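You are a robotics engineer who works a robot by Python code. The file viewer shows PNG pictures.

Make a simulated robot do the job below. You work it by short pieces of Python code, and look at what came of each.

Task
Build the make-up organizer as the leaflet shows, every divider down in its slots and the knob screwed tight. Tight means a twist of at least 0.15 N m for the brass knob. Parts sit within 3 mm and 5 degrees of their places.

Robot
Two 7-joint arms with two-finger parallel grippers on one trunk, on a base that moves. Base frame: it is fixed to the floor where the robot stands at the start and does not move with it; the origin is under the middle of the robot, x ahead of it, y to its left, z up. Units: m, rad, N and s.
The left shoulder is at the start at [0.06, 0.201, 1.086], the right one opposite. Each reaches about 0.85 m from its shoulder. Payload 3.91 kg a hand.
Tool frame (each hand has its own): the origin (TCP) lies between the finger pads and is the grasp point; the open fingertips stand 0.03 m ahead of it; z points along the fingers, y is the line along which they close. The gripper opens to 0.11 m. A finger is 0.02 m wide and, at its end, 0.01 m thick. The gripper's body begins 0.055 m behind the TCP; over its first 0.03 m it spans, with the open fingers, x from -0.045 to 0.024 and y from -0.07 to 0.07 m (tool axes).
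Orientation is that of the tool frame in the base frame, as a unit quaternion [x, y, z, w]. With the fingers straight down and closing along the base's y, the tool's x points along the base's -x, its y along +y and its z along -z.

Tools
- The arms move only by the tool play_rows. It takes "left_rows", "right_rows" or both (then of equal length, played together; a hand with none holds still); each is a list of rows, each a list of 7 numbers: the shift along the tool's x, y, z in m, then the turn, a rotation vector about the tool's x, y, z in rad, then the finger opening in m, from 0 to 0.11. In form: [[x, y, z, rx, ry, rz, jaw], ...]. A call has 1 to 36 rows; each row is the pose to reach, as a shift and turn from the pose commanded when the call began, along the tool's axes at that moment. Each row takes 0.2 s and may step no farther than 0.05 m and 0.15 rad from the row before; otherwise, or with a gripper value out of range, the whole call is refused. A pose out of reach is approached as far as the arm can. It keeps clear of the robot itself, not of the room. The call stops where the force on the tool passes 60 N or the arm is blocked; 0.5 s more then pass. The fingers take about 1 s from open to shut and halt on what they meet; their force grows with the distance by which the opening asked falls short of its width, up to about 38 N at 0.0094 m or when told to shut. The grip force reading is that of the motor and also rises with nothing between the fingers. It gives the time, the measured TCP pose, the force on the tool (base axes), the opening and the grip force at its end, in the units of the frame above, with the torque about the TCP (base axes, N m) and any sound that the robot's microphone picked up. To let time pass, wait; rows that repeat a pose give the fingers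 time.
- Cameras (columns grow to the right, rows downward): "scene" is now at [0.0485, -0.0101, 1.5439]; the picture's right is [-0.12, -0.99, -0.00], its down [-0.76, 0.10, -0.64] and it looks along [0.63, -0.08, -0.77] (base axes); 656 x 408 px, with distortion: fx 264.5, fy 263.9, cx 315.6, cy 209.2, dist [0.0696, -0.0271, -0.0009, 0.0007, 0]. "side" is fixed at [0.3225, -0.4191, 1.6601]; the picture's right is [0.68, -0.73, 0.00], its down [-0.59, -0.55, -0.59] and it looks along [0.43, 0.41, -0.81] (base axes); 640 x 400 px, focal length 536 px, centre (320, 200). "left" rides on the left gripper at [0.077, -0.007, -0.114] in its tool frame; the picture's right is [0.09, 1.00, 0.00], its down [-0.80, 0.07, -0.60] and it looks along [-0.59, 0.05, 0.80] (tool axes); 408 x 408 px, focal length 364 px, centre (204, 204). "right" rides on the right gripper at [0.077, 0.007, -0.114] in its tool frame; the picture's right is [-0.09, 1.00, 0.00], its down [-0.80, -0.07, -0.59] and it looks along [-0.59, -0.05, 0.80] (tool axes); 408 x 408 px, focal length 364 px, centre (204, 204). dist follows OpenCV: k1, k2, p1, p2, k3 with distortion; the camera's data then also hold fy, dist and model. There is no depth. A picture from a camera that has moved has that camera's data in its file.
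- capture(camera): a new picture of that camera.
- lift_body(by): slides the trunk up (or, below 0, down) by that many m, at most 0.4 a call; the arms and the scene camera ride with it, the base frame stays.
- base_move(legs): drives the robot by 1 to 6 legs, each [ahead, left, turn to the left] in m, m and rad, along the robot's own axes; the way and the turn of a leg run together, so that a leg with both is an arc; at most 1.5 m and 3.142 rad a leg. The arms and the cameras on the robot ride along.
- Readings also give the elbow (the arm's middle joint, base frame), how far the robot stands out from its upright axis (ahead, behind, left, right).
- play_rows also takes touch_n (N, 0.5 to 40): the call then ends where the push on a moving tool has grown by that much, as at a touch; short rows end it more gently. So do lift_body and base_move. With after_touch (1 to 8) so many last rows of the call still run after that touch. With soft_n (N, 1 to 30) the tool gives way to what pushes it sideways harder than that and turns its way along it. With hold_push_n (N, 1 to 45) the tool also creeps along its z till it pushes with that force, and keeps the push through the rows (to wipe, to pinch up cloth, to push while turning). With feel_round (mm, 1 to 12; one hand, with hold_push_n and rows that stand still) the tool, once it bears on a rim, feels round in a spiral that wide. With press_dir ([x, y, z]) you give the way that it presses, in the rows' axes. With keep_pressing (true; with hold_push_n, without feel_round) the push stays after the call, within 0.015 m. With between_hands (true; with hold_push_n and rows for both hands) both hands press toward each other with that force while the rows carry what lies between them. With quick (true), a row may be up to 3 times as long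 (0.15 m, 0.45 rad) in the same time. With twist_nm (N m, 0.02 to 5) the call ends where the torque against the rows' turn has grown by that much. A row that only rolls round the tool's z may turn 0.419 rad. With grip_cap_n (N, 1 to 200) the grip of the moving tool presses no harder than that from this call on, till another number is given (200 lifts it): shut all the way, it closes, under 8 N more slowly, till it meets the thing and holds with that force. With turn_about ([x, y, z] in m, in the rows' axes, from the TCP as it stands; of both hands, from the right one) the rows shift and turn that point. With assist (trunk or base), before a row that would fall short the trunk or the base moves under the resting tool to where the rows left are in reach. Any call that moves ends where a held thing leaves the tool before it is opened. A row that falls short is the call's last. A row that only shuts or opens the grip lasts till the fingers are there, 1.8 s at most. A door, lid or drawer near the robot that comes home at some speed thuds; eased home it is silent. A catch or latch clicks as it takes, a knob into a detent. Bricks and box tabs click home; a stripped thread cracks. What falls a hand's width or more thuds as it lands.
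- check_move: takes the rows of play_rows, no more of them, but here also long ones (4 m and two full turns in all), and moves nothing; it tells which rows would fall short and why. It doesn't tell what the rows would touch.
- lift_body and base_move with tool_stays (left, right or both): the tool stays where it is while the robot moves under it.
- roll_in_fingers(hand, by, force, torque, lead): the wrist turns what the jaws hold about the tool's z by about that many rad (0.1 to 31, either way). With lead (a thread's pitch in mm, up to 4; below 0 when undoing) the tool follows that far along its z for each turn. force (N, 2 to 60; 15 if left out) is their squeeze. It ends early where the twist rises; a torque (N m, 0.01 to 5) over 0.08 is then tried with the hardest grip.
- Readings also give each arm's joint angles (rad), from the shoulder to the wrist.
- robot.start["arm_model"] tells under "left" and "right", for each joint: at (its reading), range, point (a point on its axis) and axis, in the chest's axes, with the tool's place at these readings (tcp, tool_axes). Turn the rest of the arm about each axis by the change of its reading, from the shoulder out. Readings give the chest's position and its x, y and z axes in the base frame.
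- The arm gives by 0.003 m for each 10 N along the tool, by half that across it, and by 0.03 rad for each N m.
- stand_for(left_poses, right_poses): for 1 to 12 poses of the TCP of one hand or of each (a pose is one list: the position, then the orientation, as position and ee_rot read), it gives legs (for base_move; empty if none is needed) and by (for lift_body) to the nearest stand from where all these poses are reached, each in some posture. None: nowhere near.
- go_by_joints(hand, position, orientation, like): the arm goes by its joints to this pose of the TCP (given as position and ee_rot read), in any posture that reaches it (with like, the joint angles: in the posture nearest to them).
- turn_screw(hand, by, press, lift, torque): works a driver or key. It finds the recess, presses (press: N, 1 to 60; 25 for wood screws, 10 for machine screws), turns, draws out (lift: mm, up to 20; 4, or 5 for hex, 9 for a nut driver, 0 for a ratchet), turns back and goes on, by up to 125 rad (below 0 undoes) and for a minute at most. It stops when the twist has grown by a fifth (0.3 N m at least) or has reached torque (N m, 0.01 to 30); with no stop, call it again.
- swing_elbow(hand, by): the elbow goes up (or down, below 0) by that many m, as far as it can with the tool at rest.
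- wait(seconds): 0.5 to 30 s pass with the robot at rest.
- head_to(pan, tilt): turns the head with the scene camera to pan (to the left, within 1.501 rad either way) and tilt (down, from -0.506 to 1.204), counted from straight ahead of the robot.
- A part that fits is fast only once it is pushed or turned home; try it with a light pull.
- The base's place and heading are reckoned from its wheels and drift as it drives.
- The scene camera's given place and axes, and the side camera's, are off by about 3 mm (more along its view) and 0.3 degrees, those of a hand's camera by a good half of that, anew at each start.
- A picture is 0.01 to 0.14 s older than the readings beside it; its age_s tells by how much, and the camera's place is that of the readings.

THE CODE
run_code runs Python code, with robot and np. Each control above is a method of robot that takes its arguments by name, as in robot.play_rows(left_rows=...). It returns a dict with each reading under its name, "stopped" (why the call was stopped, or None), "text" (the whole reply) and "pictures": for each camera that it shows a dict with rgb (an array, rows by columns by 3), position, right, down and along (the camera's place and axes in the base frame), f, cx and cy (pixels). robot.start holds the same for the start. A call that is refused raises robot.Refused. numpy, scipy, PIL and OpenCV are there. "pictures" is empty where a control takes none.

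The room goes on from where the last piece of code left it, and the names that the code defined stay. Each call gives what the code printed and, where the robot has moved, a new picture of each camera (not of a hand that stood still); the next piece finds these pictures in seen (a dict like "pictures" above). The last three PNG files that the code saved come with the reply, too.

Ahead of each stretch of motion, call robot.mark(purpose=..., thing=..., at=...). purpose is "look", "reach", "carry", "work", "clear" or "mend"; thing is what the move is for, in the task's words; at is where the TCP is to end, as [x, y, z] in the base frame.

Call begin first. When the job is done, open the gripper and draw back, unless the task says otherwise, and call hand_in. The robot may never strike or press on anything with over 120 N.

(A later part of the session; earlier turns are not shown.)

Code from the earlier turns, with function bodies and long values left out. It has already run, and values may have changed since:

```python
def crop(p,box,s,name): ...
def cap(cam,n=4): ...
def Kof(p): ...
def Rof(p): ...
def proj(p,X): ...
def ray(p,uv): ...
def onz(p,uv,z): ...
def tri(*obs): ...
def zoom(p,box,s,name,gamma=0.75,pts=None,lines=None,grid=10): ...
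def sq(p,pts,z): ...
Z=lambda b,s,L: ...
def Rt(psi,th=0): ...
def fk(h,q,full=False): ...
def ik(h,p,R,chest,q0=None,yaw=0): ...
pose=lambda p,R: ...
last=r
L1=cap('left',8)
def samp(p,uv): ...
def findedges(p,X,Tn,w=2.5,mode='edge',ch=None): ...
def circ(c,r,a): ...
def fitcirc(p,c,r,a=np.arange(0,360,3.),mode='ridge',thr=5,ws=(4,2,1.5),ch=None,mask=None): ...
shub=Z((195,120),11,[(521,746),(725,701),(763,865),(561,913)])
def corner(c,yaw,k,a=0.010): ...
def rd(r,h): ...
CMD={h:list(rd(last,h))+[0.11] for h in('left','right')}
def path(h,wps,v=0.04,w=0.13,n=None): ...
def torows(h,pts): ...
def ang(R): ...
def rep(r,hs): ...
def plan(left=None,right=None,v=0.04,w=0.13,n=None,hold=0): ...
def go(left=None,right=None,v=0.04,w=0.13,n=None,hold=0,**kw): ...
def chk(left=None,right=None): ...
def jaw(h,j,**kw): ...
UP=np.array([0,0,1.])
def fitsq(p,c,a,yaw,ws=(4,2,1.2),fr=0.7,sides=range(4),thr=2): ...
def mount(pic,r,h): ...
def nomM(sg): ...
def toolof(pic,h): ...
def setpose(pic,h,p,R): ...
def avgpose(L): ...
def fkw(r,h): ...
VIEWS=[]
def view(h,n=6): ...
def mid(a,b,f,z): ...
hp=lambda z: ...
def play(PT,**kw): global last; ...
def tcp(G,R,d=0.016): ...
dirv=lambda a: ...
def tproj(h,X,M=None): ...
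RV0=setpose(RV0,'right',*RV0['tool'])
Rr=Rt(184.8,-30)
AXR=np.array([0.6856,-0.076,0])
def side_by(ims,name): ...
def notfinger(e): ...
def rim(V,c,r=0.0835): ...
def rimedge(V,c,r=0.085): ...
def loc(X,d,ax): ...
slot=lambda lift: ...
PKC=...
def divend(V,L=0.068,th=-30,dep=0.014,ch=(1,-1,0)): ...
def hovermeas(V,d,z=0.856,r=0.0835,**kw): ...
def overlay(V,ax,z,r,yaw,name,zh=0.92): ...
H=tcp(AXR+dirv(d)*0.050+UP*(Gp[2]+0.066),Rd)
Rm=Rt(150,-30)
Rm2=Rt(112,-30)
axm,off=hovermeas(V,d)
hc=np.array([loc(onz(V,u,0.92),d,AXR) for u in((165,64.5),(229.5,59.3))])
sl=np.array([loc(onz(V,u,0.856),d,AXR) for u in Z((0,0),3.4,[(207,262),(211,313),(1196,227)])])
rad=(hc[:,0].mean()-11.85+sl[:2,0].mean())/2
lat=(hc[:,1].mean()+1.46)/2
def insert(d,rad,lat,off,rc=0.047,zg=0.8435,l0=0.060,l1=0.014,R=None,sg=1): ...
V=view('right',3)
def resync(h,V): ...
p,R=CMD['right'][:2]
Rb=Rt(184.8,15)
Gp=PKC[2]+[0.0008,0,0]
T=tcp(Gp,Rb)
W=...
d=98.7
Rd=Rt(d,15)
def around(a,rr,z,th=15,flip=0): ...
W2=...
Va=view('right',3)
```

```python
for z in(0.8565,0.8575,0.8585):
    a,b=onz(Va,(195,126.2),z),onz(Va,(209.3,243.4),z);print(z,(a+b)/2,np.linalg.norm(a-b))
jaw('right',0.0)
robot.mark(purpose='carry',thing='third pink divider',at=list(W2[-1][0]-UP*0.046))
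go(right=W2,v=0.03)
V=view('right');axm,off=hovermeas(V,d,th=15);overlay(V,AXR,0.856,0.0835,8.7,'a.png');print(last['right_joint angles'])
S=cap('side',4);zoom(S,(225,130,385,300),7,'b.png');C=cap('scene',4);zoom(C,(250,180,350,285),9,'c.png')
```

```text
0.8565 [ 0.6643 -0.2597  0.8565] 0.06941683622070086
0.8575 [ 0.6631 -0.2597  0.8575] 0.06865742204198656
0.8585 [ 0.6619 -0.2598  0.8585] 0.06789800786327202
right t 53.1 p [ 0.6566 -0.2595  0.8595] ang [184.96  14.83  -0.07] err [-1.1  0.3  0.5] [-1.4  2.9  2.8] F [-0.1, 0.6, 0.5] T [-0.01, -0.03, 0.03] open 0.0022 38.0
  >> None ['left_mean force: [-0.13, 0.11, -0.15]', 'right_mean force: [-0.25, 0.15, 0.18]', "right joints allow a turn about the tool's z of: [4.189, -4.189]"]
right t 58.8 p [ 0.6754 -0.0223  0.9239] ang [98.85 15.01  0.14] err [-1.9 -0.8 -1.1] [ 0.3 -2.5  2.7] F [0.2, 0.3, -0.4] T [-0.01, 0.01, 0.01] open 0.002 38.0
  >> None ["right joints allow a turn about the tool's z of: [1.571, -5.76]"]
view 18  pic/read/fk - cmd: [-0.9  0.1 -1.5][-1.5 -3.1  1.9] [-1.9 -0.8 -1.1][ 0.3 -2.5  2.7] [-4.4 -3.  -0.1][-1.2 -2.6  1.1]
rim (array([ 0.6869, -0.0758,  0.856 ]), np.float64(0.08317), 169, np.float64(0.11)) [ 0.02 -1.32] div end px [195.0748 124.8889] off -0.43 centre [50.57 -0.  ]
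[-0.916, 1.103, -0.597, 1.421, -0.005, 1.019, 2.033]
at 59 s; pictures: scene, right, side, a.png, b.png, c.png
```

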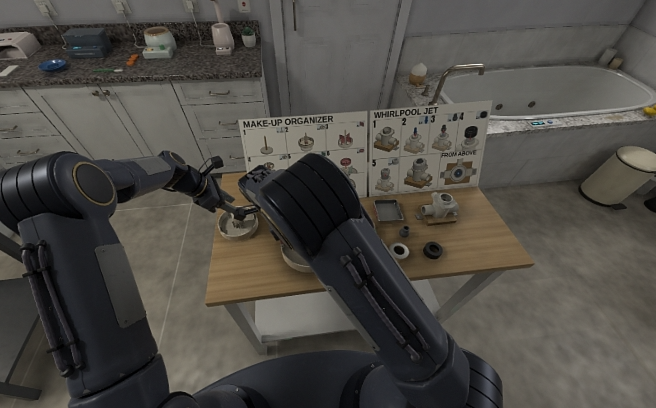

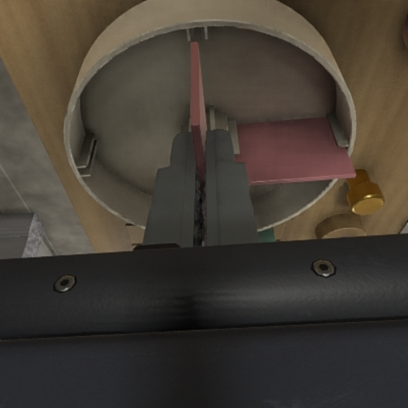

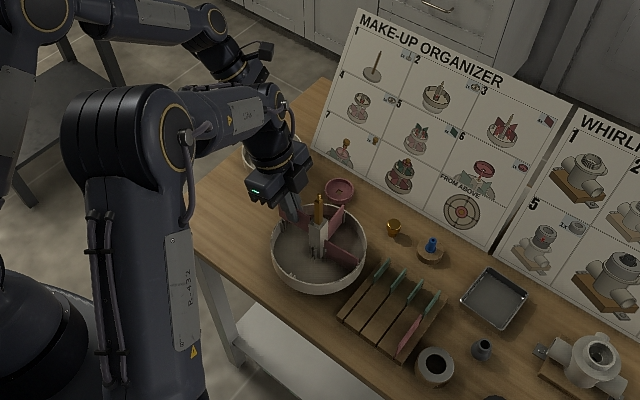

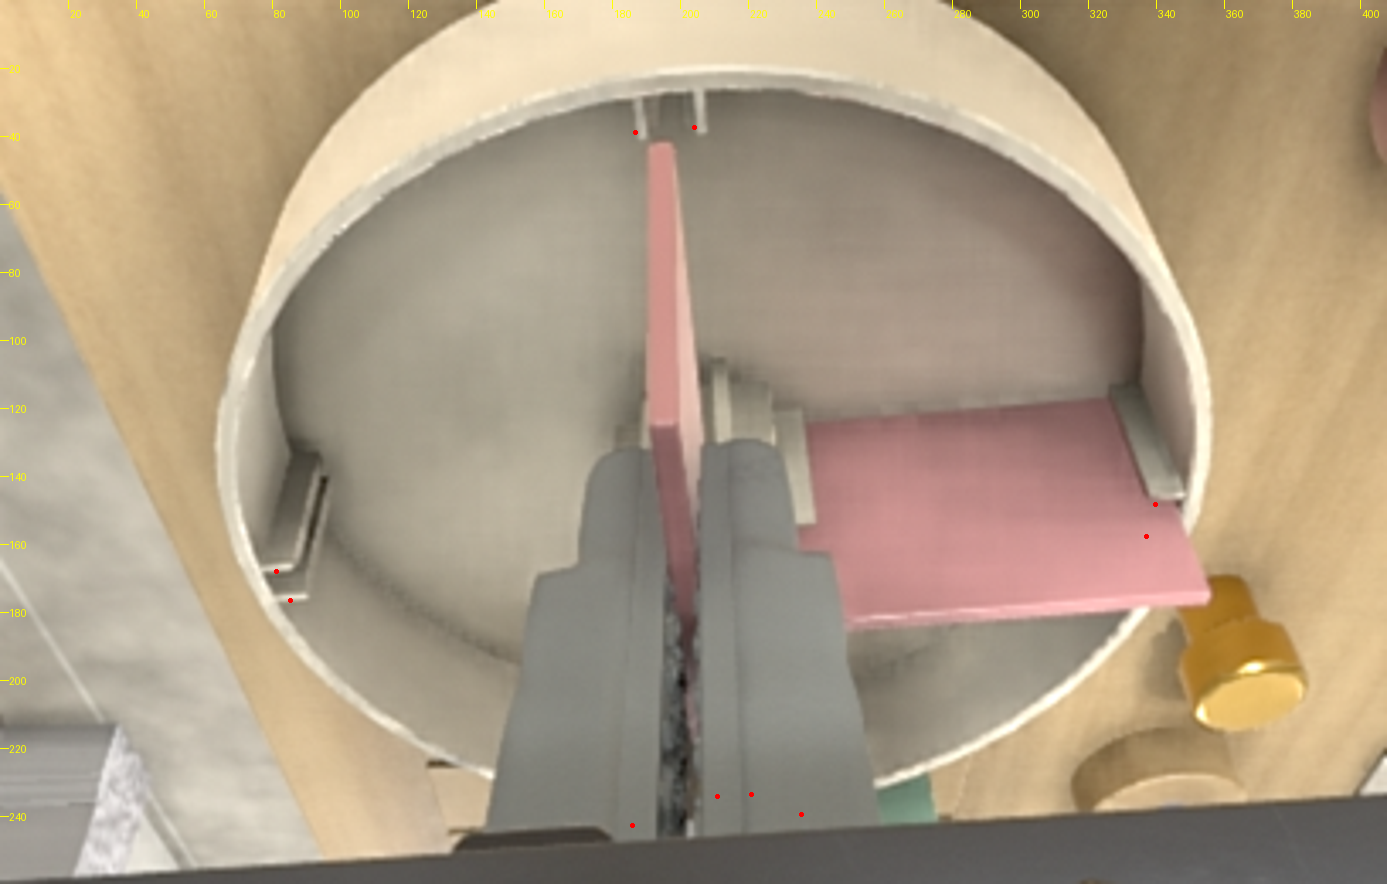

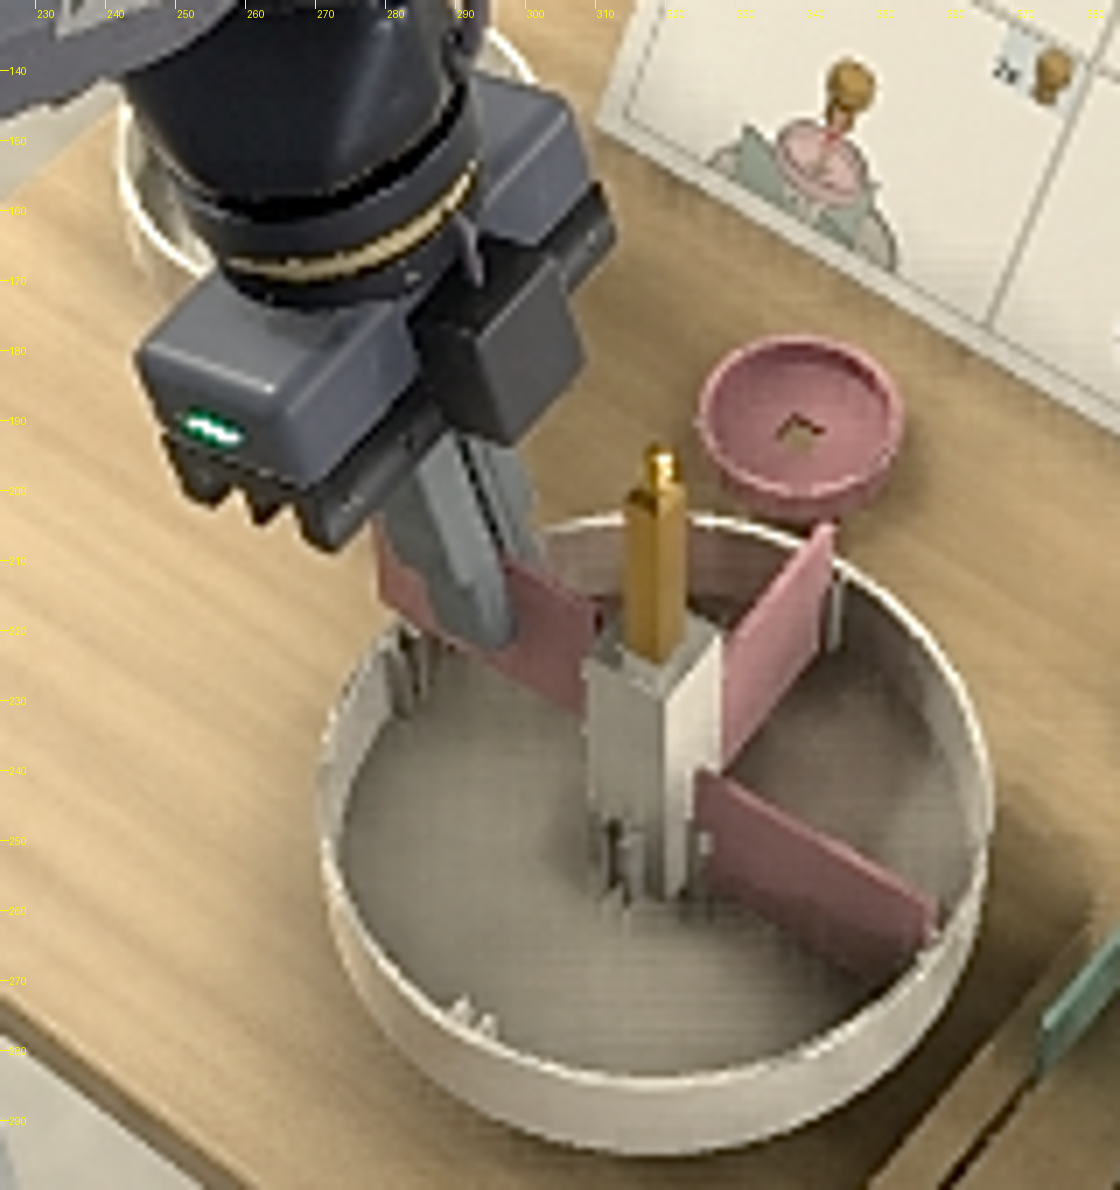

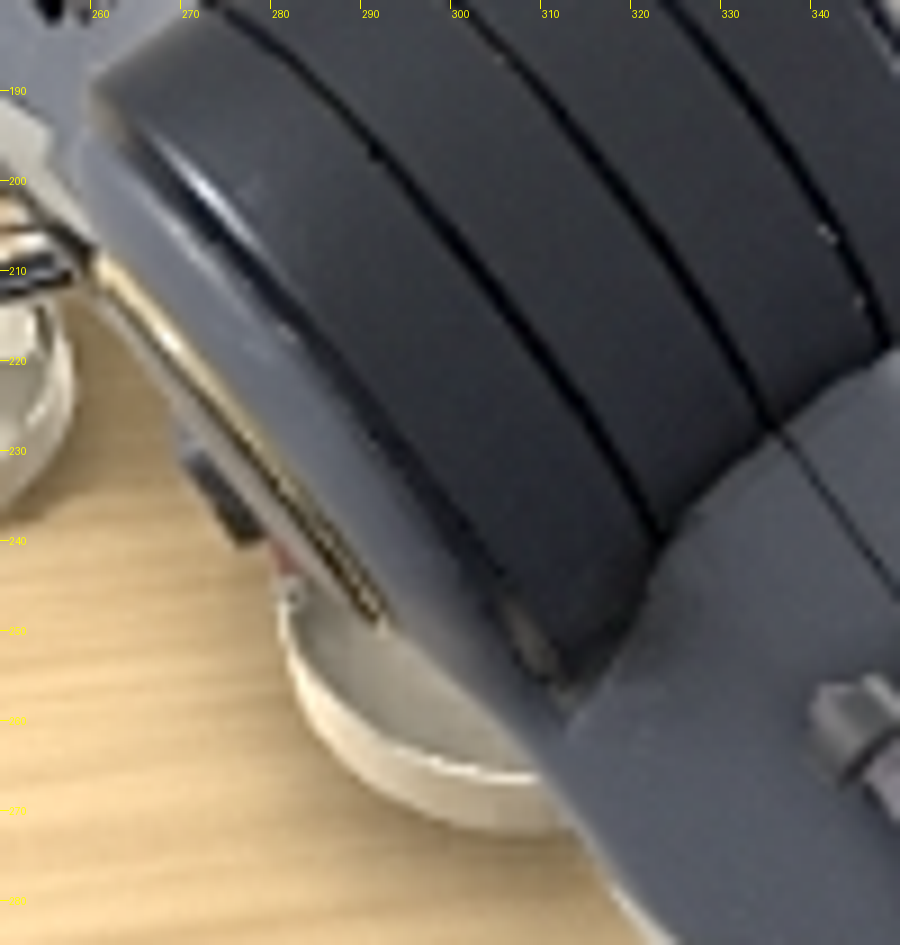

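```python
def rim2(V,c,ri=0.082,ro=0.085,thr=6):
    out=[]
    for r0 in(ri,ro):
        c_,r_,e,m=fitcirc(V,c,r0,a=np.arange(0,360,1.),mask=notfinger,mode='edge',ws=(2.2,1.6,1.2),thr=thr);out.append((c_,r_,e,m))
    return out
for i,dd,c0 in((12,8.7,(0.6861,-0.0753)),(15,278.7,(0.6869,-0.0752)),(18,98.7,(0.6869,-0.0758))):
    for z in ((0.856,) if i<18 else (0.855,0.856,0.857)):
        Vv=VIEWS[i];cc=onz(Vv,proj(Vv,(*c0,0.856))[0],z)
        print(i,z,[(loc(o[0],dd,AXR),round(o[1],5),len(o[2]),round(o[3],2)) for o in rim2(Vv,cc)])
o=rim2(V,(0.6869,-0.0758,0.856))
print([loc(onz(V,u,0.856),d,AXR) for u in Z((0,0),3.4,[(641,118),(700,111),(280,567),(292,597),(1167,496),(668,92)])])
for z in (0.868,0.869,0.870,0.871):print(z,loc(onz(V,(194.3,41.9),z),d,AXR))
zoom(V,(50,5,380,245),4,'a.png',pts=np.vstack([o[0][2][::3],o[1][2][::3]]))
```

```text
12 0.856 [(array([1.4 , 0.49]), np.float64(0.08125), 177, np.float64(0.17)), (array([0.86, 0.48]), np.float64(0.08426), 172, np.float64(0.06))]
15 0.856 [(array([-0.45,  1.74]), np.float64(0.08182), 159, np.float64(0.07)), (array([-0.46,  1.71]), np.float64(0.08483), 172, np.float64(0.1))]
18 0.855 [(array([-0.29, -1.22]), np.float64(0.08259), 269, np.float64(0.13)), (array([-0.86, -0.97]), np.float64(0.08541), 246, np.float64(0.11))]
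18 0.856 [(array([ 0.71, -1.26]), np.float64(0.08207), 269, np.float64(0.13)), (array([ 0.15, -1.  ]), np.float64(0.08487), 246, np.float64(0.1))]
18 0.857 [(array([ 1.71, -1.29]), np.float64(0.08155), 269, np.float64(0.12)), (array([ 1.15, -1.03]), np.float64(0.08433), 245, np.float64(0.1))]
[array([79.85,  2.9 ]), array([80.04, -4.76]), array([ 4.96, 76.94]), array([-2.89, 77.45]), array([  5.6 , -79.64]), array([82.85, -0.9 ])]
0.868 [82.57  0.14]
0.869 [83.08  0.09]
0.87 [83.6   0.05]
0.871 [84.11 -0.  ]
at 59 s; pictures: a.png
```

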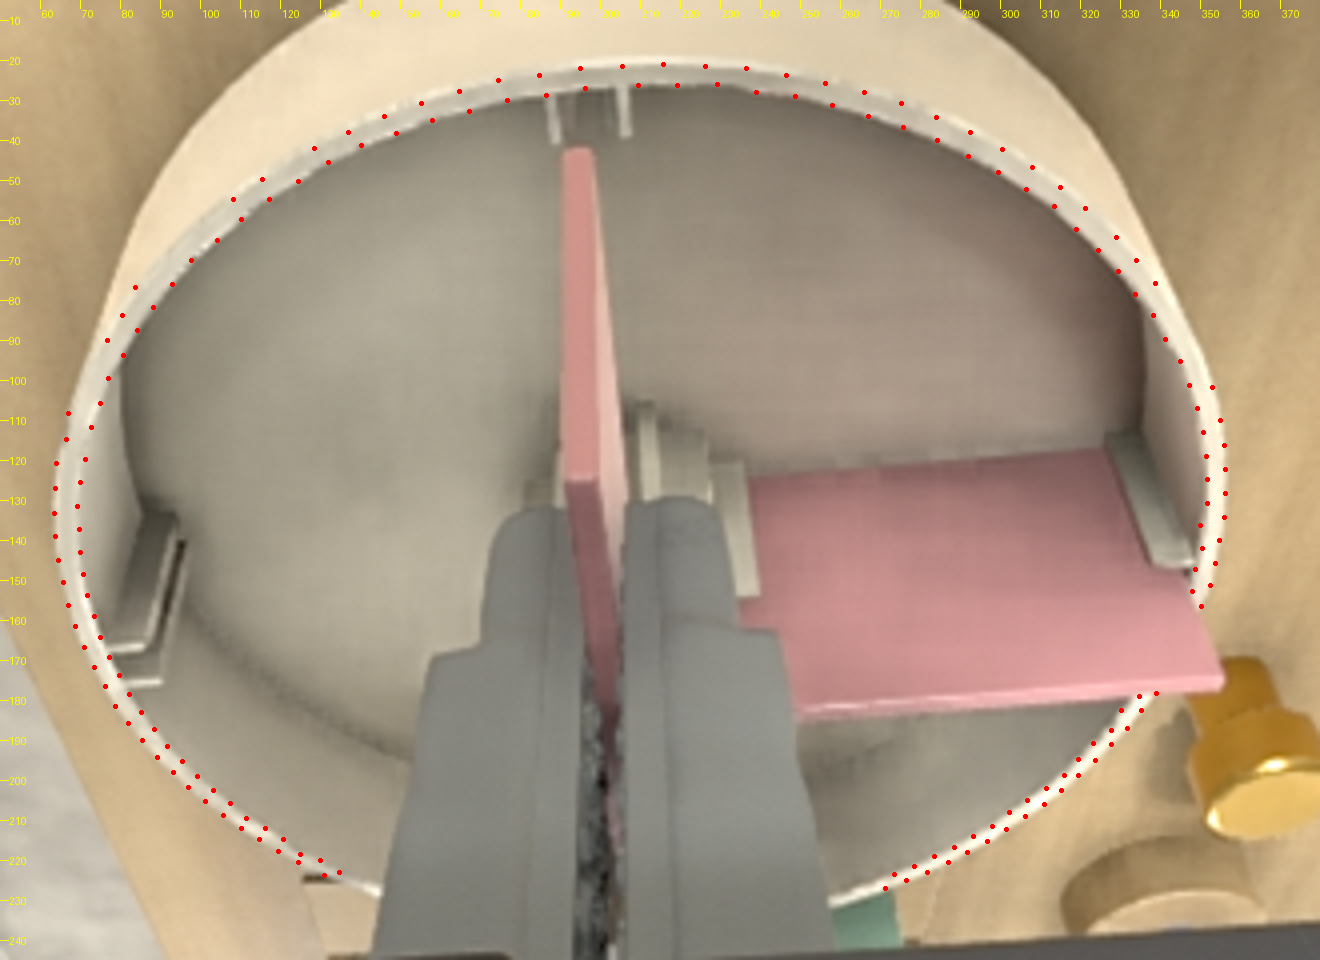

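```python
lift=insert(d,0.6,-1.05,-0.0006,sg=-1)
V=view('right',3);zoom(V,(0,0,408,260),3,'a.png',grid=20)
```

```text
right t 62.0 p [ 0.6765 -0.0242  0.8775] ang [98.85 15.01  0.14] err [-2.2 -0.1  4.5] [ 0.3 -2.5  2.7] F [-0.5, -0.7, 0.7] T [0.01, 0.01, 0.0] open 0.002 38.1
  >> stopped in row 13 (right hand): the force on the tool changed by as much as was asked; the commanded pose now lies on the row's line, as far along as the tool got ["right joints allow a turn about the tool's z of: [1.571, -5.76]", "stopped in row 13 (right hand): the force on the tool changed by as much as was asked; the commanded pose now lies on the row's line, as far along as the tool got"]
lift 0.018545186779374778
view 19  pic/read/fk - cmd: [-3.1 -0.6 -1.4][ 0.7 -2.5  1.6] [-2.2 -0.1  0. ][ 0.3 -2.5  2.7] [-4.7 -2.1  0.7][-0.9 -4.2  2.9]
at 62 s; pictures: scene, right, side, a.png
```

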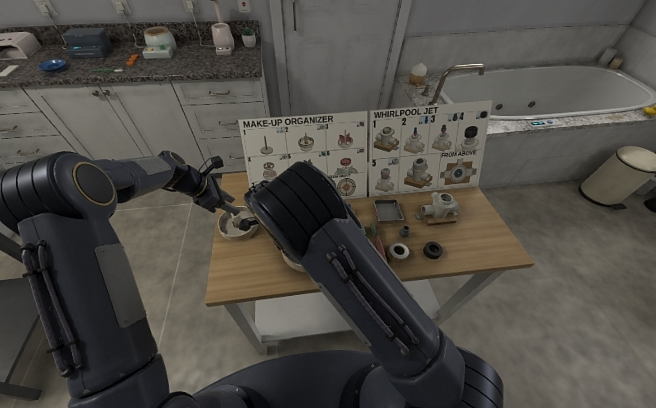

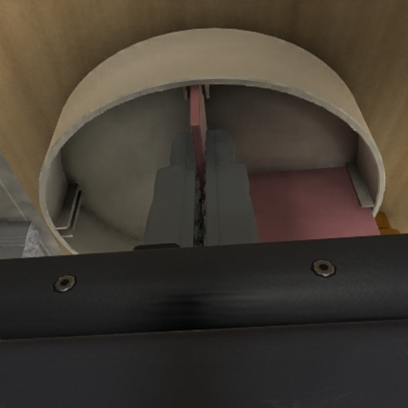

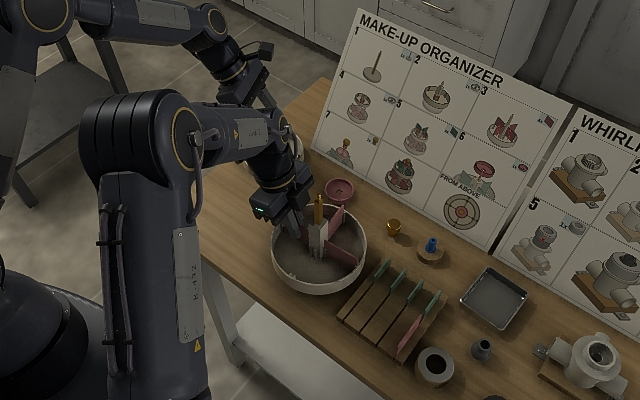

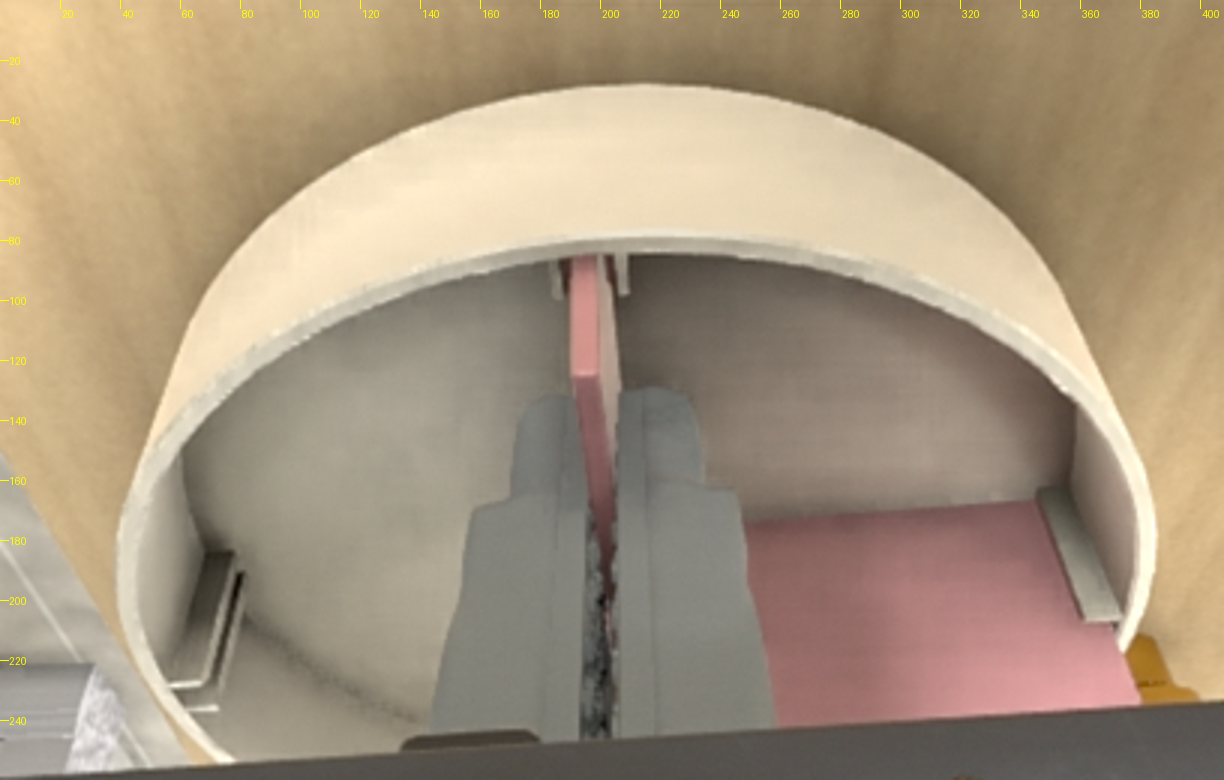

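```python
resync('right',V)
p,R=CMD['right'][:2]
Gp=PKC[3]+[0.0010,-0.0002,0];T=tcp(Gp,Rb)
op=lambda w,j=0.014:(w[0],w[1],j)
W=[(p+UP*0.04+dirv(d)*0.008,R,0.014),op(around(112,0.066,0.922)),op(around(145,0.07,0.926)),op(around(180,0.074,0.926)),(tcp((0.625,-0.19,0.926),Rb),Rb,0.014),(T+np.array([-0.005,0.012,0.07]),Rb,0.014),(T+UP*0.04,Rb,0.014),(T+UP*0.025,Rb,0.014),(T,Rb,0.014)]
robot.mark(purpose='clear',thing='third pink divider',at=list(p+UP*0.05))
jaw('right',0.014)
robot.mark(purpose='reach',thing='fourth pink divider',at=list(T))
r=go(right=W,v=0.028)
Va=view('right',3);zoom(Va,(150,20,270,250),4.5,'b.png');de=divend(Va,th=15);print(de)
if not r['stopped'] and abs(de[0])<0.003 and np.linalg.norm(r['right_wrist_force'])<3:
    jaw('right',0.0);d=188.7
    W2=[(T+UP*0.04,Rb,0),(T+np.array([-0.012,0.02,0.075]),Rb,0),(tcp((0.622,-0.15,Gp[2]+0.082),Rb),Rb,0),around(d,0.051,Gp[2]+0.066)]
    robot.mark(purpose='carry',thing='fourth pink divider',at=list(W2[-1][0]-UP*0.046))
    go(right=W2,v=0.03)
    V=view('right');axm,off=hovermeas(V,d,th=15);overlay(V,axm,0.856,0.0835,8.7,'a.png')
    print([(loc(o[0],d,AXR),round(o[1],5),len(o[2]),round(o[3],2)) for o in rim2(V,axm+UP*0.856)])
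```

```text
right t 62.7 p [ 0.6765 -0.0248  0.8769] ang [98.84 15.08  0.06] err [-2.2 -0.7  0.1] [-1.2 -1.2  2.5] F [0.2, -0.4, 0.7] T [-0.02, 0.0, 0.03] open 0.014 0.1
  >> None ['left_mean force: [-0.23, -0.01, 0.01]', 'right_mean force: [-0.05, 0.13, 0.05]', "right joints allow a turn about the tool's z of: [1.571, -5.76]"]
right t 68.9 p [ 0.66   -0.294   0.8595] ang [184.88  14.95   0.17] err [-0.9 -0.2  0.5] [2.9 1.  1.3] F [-0.1, -0.5, 0.5] T [0.0, 0.0, 0.01] open 0.014 0.1
  >> None ["right joints allow a turn about the tool's z of: [4.363, -4.014]"]
view 20  pic/read/fk - cmd: [-1.1 -0.5  0.5][ 2.7  1.  -0.4] [-0.9 -0.2  0.5][2.9 1.  1.3] [-3.9 -1.3  1.4][ 0.6 -0.7 -0.9]
(np.float64(0.0007393155346415026), array([195.0258, 124.2909]), array([ 0.6643, -0.2936,  0.8435]))
right t 69.7 p [ 0.6596 -0.2938  0.8593] ang [184.88  14.95   0.17] err [-1.3  0.   0.3] [2.9 1.  1.3] F [0.1, -0.6, 0.6] T [0.03, -0.01, 0.01] open 0.0024 38.2
  >> None ['left_mean force: [-0.16, -0.03, -0.21]', 'right_mean force: [-0.07, 0.19, -0.17]', "right joints allow a turn about the tool's z of: [4.363, -4.014]"]
right t 72.9 p [ 0.6304 -0.084   0.9252] ang [188.61  14.78   0.39] err [-0.7  0.3  0.2] [ 6.1  4.8 -1.6] F [0.9, -0.5, 0.0] T [0.02, 0.01, 0.0] open 0.0024 38.0
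  >> None ["right joints allow a turn about the tool's z of: [3.665, -4.363]"]
view 21  pic/read/fk - cmd: [-1.4 -1.2 -0.9][ 7.7  4.  -1.2] [-0.7  0.3  0.2][ 6.1  4.8 -1.6] [-4.  -2.2  1.8][ 6.3  3.3 -1.9]
rim (array([ 0.6849, -0.0751,  0.856 ]), np.float64(0.08357), 119, np.float64(0.12)) [ 0.59 -0.96] div end px [194.8271 121.8656] off 0.78 centre [51.78 -0.  ]
[(array([-0.24, -1.1 ]), np.float64(0.08166), 247, np.float64(0.14)), (array([-0.27, -0.74]), np.float64(0.08457), 231, np.float64(0.17))]
at 73 s; pictures: scene, right, side, b.png, a.png
```

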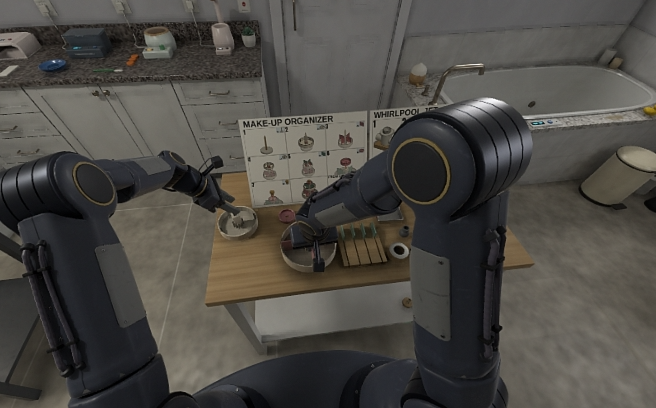

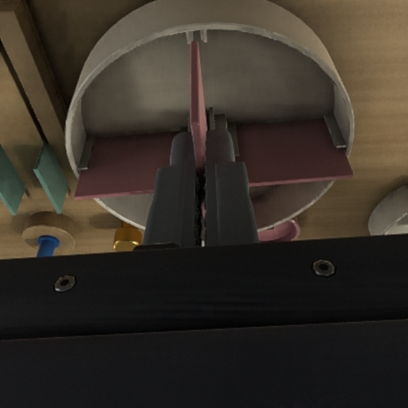

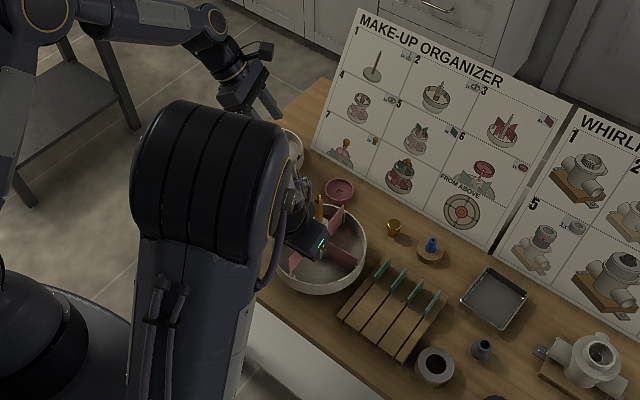

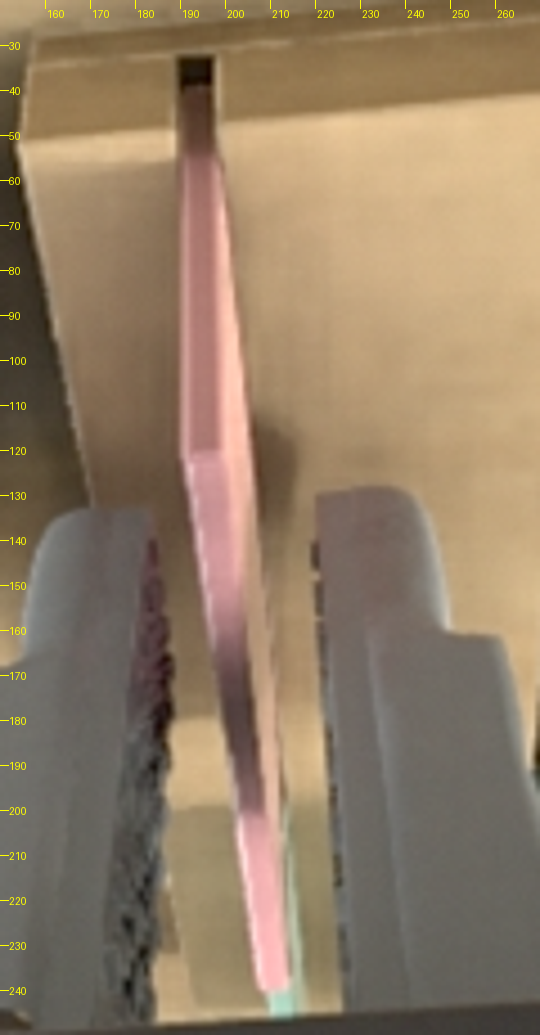

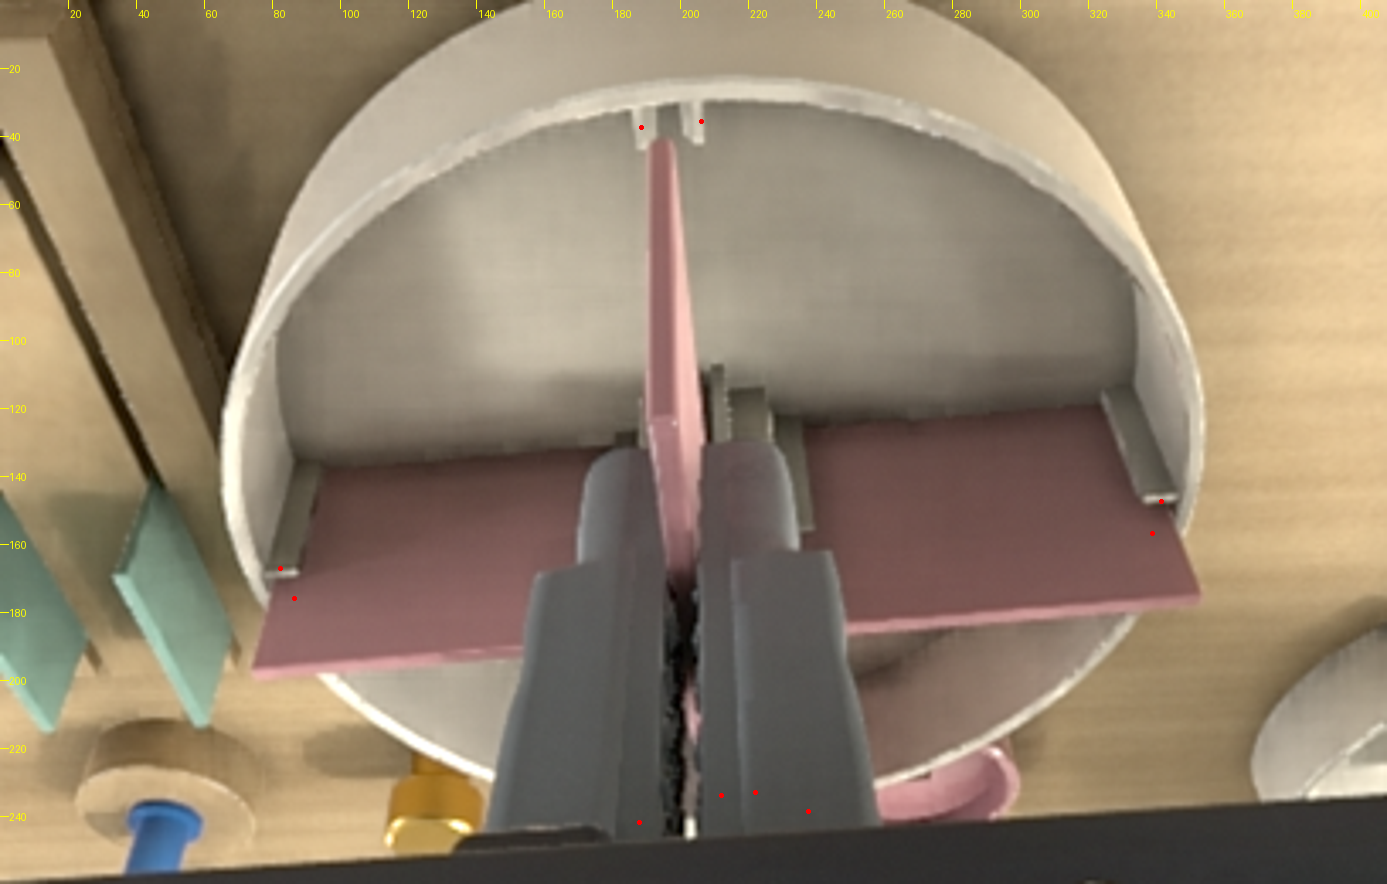

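```python
best=None
for z in np.arange(0.854,0.861,0.0001):
    a,b=onz(Va,(195,120.2),z),onz(Va,(210.5,240),z);e=abs(np.linalg.norm(a-b)-0.0682)
    if best is None or e<best[0]: best=(e,z,(a+b)/2)
off4=(best[2]-Gp)@dirv(184.8)-0.00065;print(best,off4)
sl=np.array([loc(onz(V,u,0.8553),d,AXR) for u in Z((0,0),3.4,[(638,127),(699,122),(668,103)])]);print(sl)
if abs(off4)<0.0015:
    lift=insert(d,-0.7,(sl[:2,1].mean()-0.9)/2,off4,sg=-1)
    V=view('right',3);zoom(V,(0,0,408,260),3,'a.png',grid=20)
```

```text
(np.float64(1.2242352914679233e-05), np.float64(0.8574999999999996), array([ 0.6637, -0.2935,  0.8575])) 0.0006684680875122873
[[78.37  3.48]
 [78.27 -4.5 ]
 [81.12 -0.73]]
right t 76.1 p [ 0.6357 -0.0841  0.8772] ang [188.56  14.98   0.03] err [-0.6 -1.3  4.2] [ 0.5  0.4 -2.4] F [0.1, 0.9, 0.1] T [0.0, -0.02, 0.0] open 0.0024 38.3
  >> stopped in row 13 (right hand): the force on the tool changed by as much as was asked; the commanded pose now lies on the row's line, as far along as the tool got ["right joints allow a turn about the tool's z of: [3.665, -4.363]", "stopped in row 13 (right hand): the force on the tool changed by as much as was asked; the commanded pose now lies on the row's line, as far along as the tool got"]
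lift 0.01824518677937481
view 22  pic/read/fk - cmd: [-1.1 -0.4 -0.2][ 3.2 -0.2 -1.6] [-0.6 -1.3  0. ][ 0.5  0.4 -2.4] [-4.4 -2.   1.3][ 3.6 -1.7 -2. ]
at 76 s; pictures: scene, right, side, a.png
```

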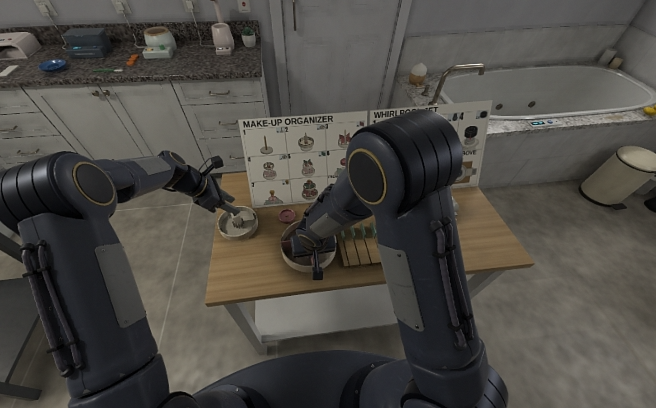

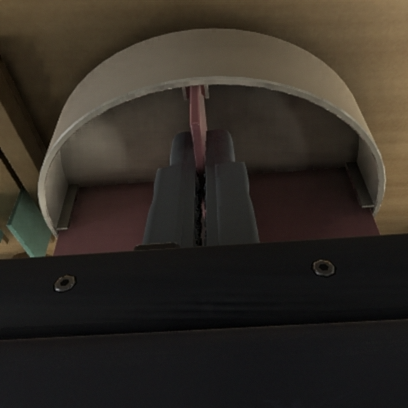

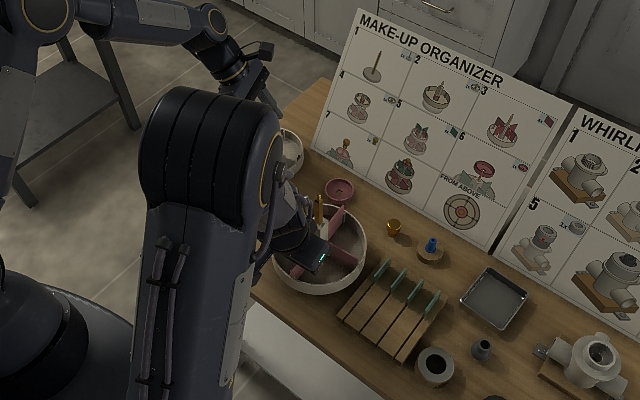

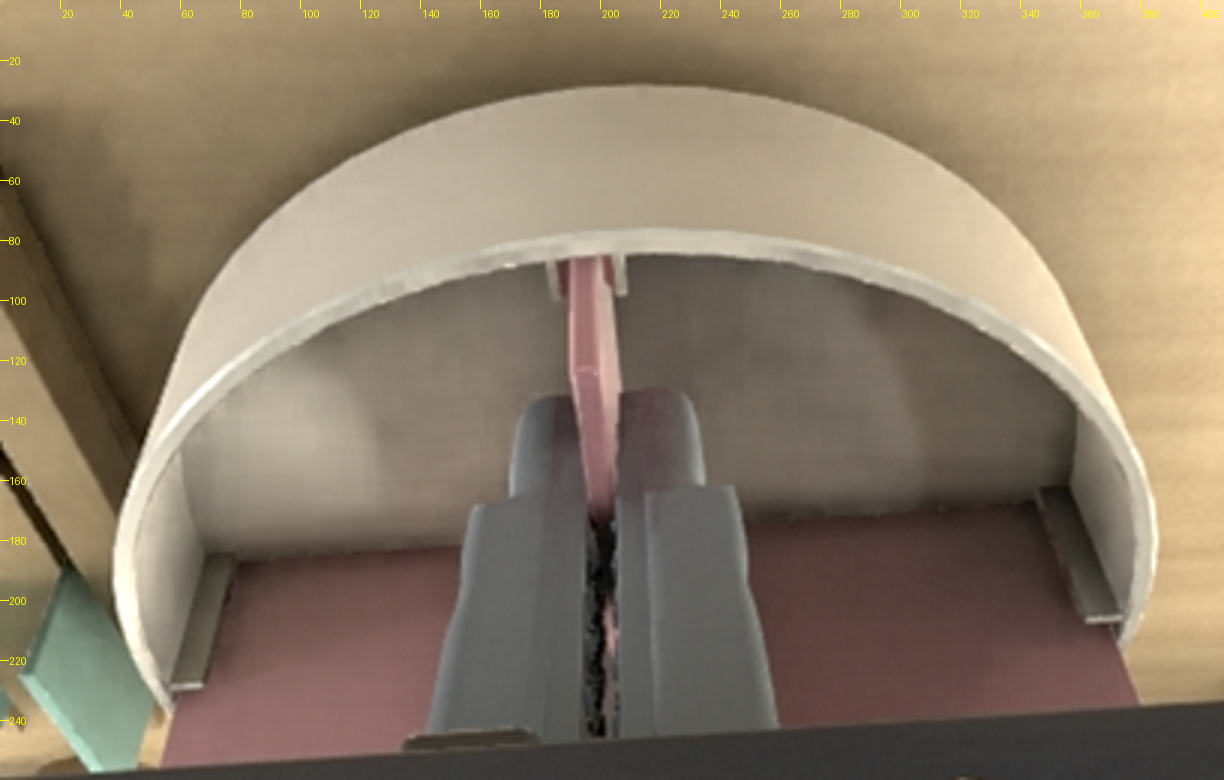

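```python
resync('right',V)
V21=VIEWS[21]
g0=[(286.6,160.5),(284.7,197.4),(254.5,162.7),(254.6,199.8),(222.2,165.2),(224.6,202.2),(190.1,167.9),(195.1,204.4)]
g21=Z((0,0),3.4,[(122,573),(199,726),None and 0 or (0,0),(46,730)])
print(tri((RV0,g0[0]),(V21,g21[0])),tri((RV0,g0[1]),(V21,g21[1])),tri((RV0,g0[3]),(V21,g21[3])))
GR=np.array([onz(RV0,u,0.8435) for u in g0]);print(GR,np.linalg.norm(GR[1::2]-GR[::2],axis=1))
LS=view('left')
for z in(0.858,0.860,0.863): print(fitsq(LS,onz(LS,(197,172.5),z),0.0237,25.2))
c0=onz(LS,(197,172.5),0.86)
for z in(0.828,0.831): print([(o[0],round(o[1],5),len(o[2]),round(o[3],2)) for o in rim2(LS,(c0[0],c0[1],z),0.0606,0.0636)])
print(tri((LS,(197.2,172.6)),(L1,np.mean(shub,0))))
zoom(LS,(85,55,305,255),6,'a.png')
```

```text
(array([ 0.706 , -0.1873,  0.8451]), [array([0.18, 0.38]), array([-0.35, -0.61])]) (array([ 0.7525, -0.1836,  0.8467]), [array([0.19, 0.31]), array([-0.29, -0.47])]) (array([ 0.7557, -0.2173,  0.8465]), [array([0.11, 0.2 ]), array([-0.18, -0.29])])
[[ 0.7065 -0.1871  0.8435]
 [ 0.7544 -0.183   0.8435]
 [ 0.7091 -0.2209  0.8435]
 [ 0.7576 -0.217   0.8435]
 [ 0.712  -0.2551  0.8435]
 [ 0.7609 -0.2511  0.8435]
 [ 0.7153 -0.2895  0.8435]
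 [ 0.764  -0.285   0.8435]] [0.048  0.0487 0.0491 0.0489]
view 23  pic/read/fk - cmd: [ 0.8  0.1 -0.5][-2.7  1.2 -1.8] [ 1.9  0.1 -1.1][-2.6  0.2 -1.7] [-1.4 -2.   0.8][-3.3 -1.1 -2.6]
(array([0.7953, 0.1598, 0.858 ]), np.float64(0.02401), np.float64(25.14), 60, np.float64(0.072))
(array([0.7954, 0.1597, 0.86  ]), np.float64(0.02377), np.float64(25.16), 60, np.float64(0.068))
(array([0.7955, 0.1597, 0.863 ]), np.float64(0.02342), np.float64(25.15), 60, np.float64(0.056))
[(array([0.7956, 0.1595, 0.828 ]), np.float64(0.06034), 181, np.float64(0.27)), (array([0.7955, 0.1595, 0.828 ]), np.float64(0.06316), 195, np.float64(0.07))]
[(array([0.7957, 0.1594, 0.831 ]), np.float64(0.05954), 184, np.float64(0.27)), (array([0.7956, 0.1595, 0.831 ]), np.float64(0.06235), 196, np.float64(0.08))]
(array([0.7959, 0.1591, 0.8638]), [array([ 0.21, -1.51]), array([ 0.63, -0.1 ])])
at 76 s; pictures: a.png
```

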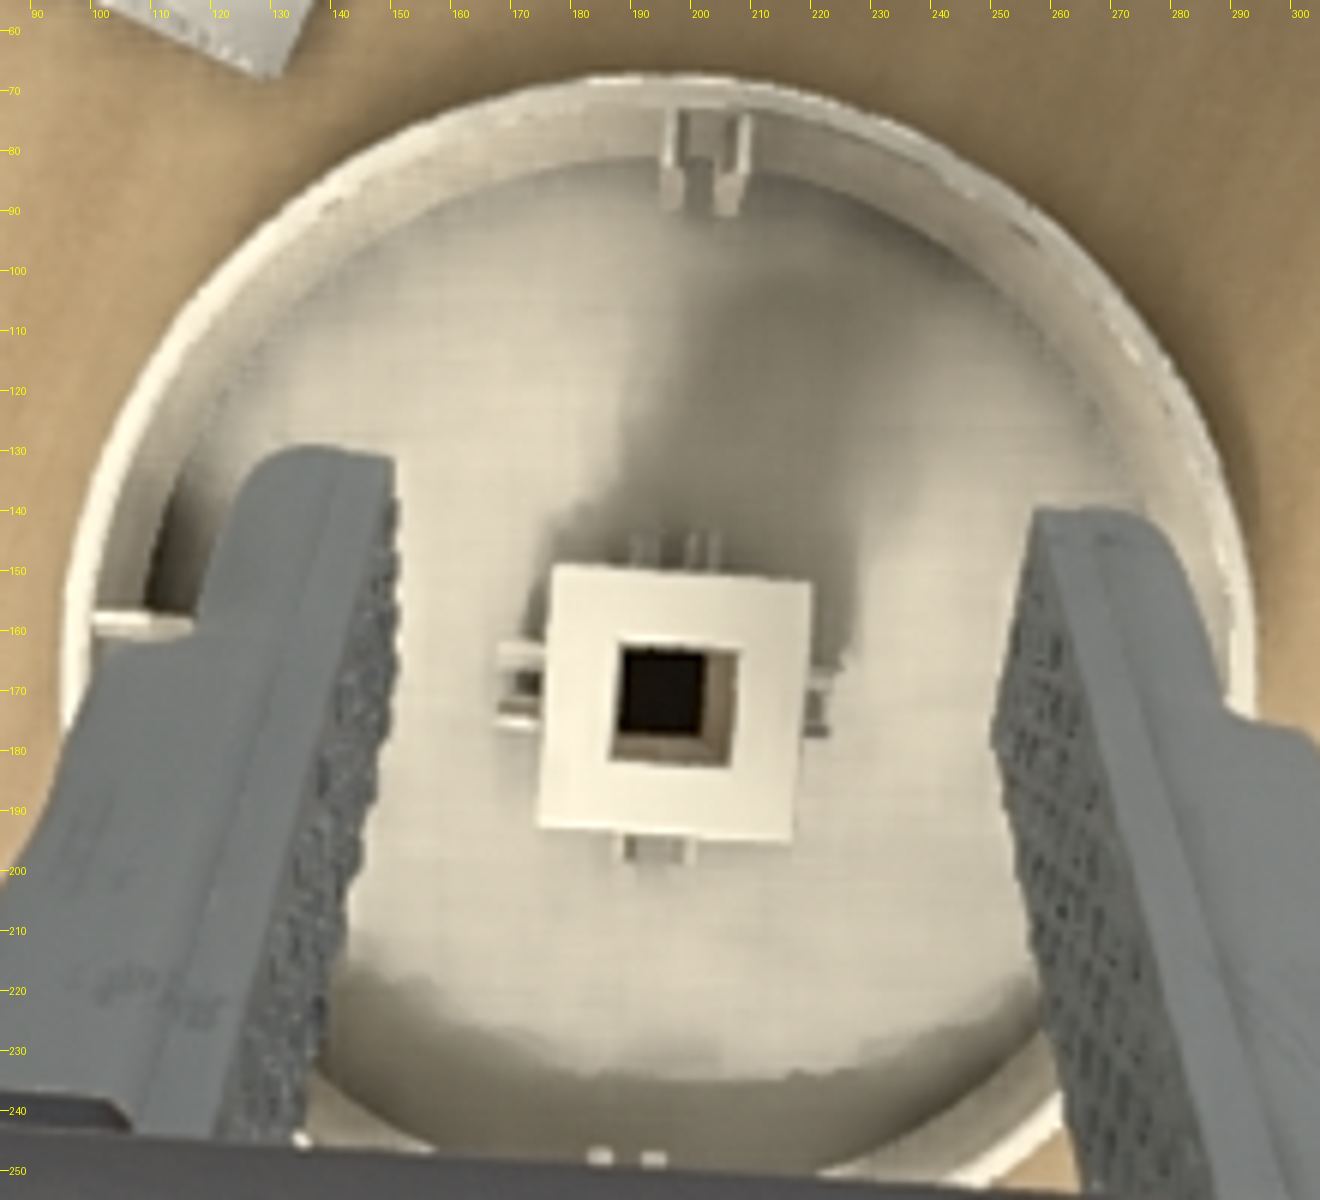

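```python
GC=[np.array(x) for x in[(0.7293,-0.1856,0.8395),(0.7322,-0.2194,0.8395),(0.7352,-0.2533,0.8395),(0.7382,-0.2872,0.8395)]]
p,R=CMD['right'][:2];Rv=Rt(184.8,0);Gp=GC[0];T=tcp(Gp,Rv)
Rs=Rt(295.15,-30);HS=np.array([0.7954,0.1597,0.8606]);Ts=tcp(HS-UP*0.009,Rs)
robot.mark(purpose='clear',thing='fourth pink divider',at=list(p+UP*0.05))
jaw('right',0.014)
robot.mark(purpose='reach',thing='green divider and small tray',at=list(T))
r=go(right=[(p+UP*0.04+dirv(d)*0.008,R,0.014),((0.628,-0.11,0.942),R,0.014),((0.665,-0.178,0.94),Rt(185,8),0.014),(T+np.array([-0.008,0,0.06]),Rv,0.014),(T+UP*0.03,Rv,0.014),(T,Rv,0.013)],left=[(Ts,Rs,0.036)],v=0.025)
Va=view('right',4);Vl=view('left',4);print(fitsq(Vl,HS,0.0237,25.2))
zoom(Va,(0,0,408,260),3.4,'a.png',grid=20);zoom(Vl,(100,90,310,230),4,'b.png')
C=cap('scene',4);zoom(C,(270,205,350,285),10,'c.png')
```

```text
right t 76.9 p [ 0.6333 -0.083   0.8765] ang [188.56  14.87   0.04] err [-3.  -0.2 -0.6] [ 0.3  2.4 -2.4] F [0.1, -0.3, -0.8] T [0.02, -0.02, 0.05] open 0.0141 0.2
  >> None ['left_mean force: [0.26, 0.16, -0.06]', 'right_mean force: [0.25, 0.07, 0.69]', "right joints allow a turn about the tool's z of: [3.665, -4.363]"]
left t 80.2 p [0.7936 0.1671 0.8649] ang [294.98 -30.33  -0.08] err [ 1.6  0.2 -0.6] [-4.5 -3.7 -3. ] F [-0.5, 0.4, -0.3] T [0.0, 0.0, -0.01] open 0.0356 0.1
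right t 80.2 p [ 0.7272 -0.1866  0.8536] ang [184.93   0.12   0.11] err [-2.1 -1.  -1.9] [ 2.1 -1.9  2.3] F [0.2, -0.5, -0.4] T [-0.01, -0.04, 0.04] open 0.0141 0.1
  >> None ["left joints allow a turn about the tool's z of: [5.236, -1.745]", "right joints allow a turn about the tool's z of: [3.665, -3.84]"]
view 24  pic/read/fk - cmd: [-0.2 -1.1 -1.4][ 4.8 -2.8  1.1] [-2.1 -1.  -1.9][ 2.1 -1.9  2.3] [-4.3 -2.5  0.2][ 2.8 -3.1  2.6]
view 25  pic/read/fk - cmd: [ 1.3 -0.1 -0.4][-4.8 -4.4 -0.1] [ 1.6  0.2 -0.6][-4.5 -3.7 -3. ] [-1.  -2.3  1.2][-5.9 -6.8 -1.5]
(array([0.7953, 0.1595, 0.8606]), np.float64(0.02357), np.float64(25.46), 59, np.float64(0.08))
at 80 s; pictures: scene, right, left, side, a.png, b.png, c.png
```

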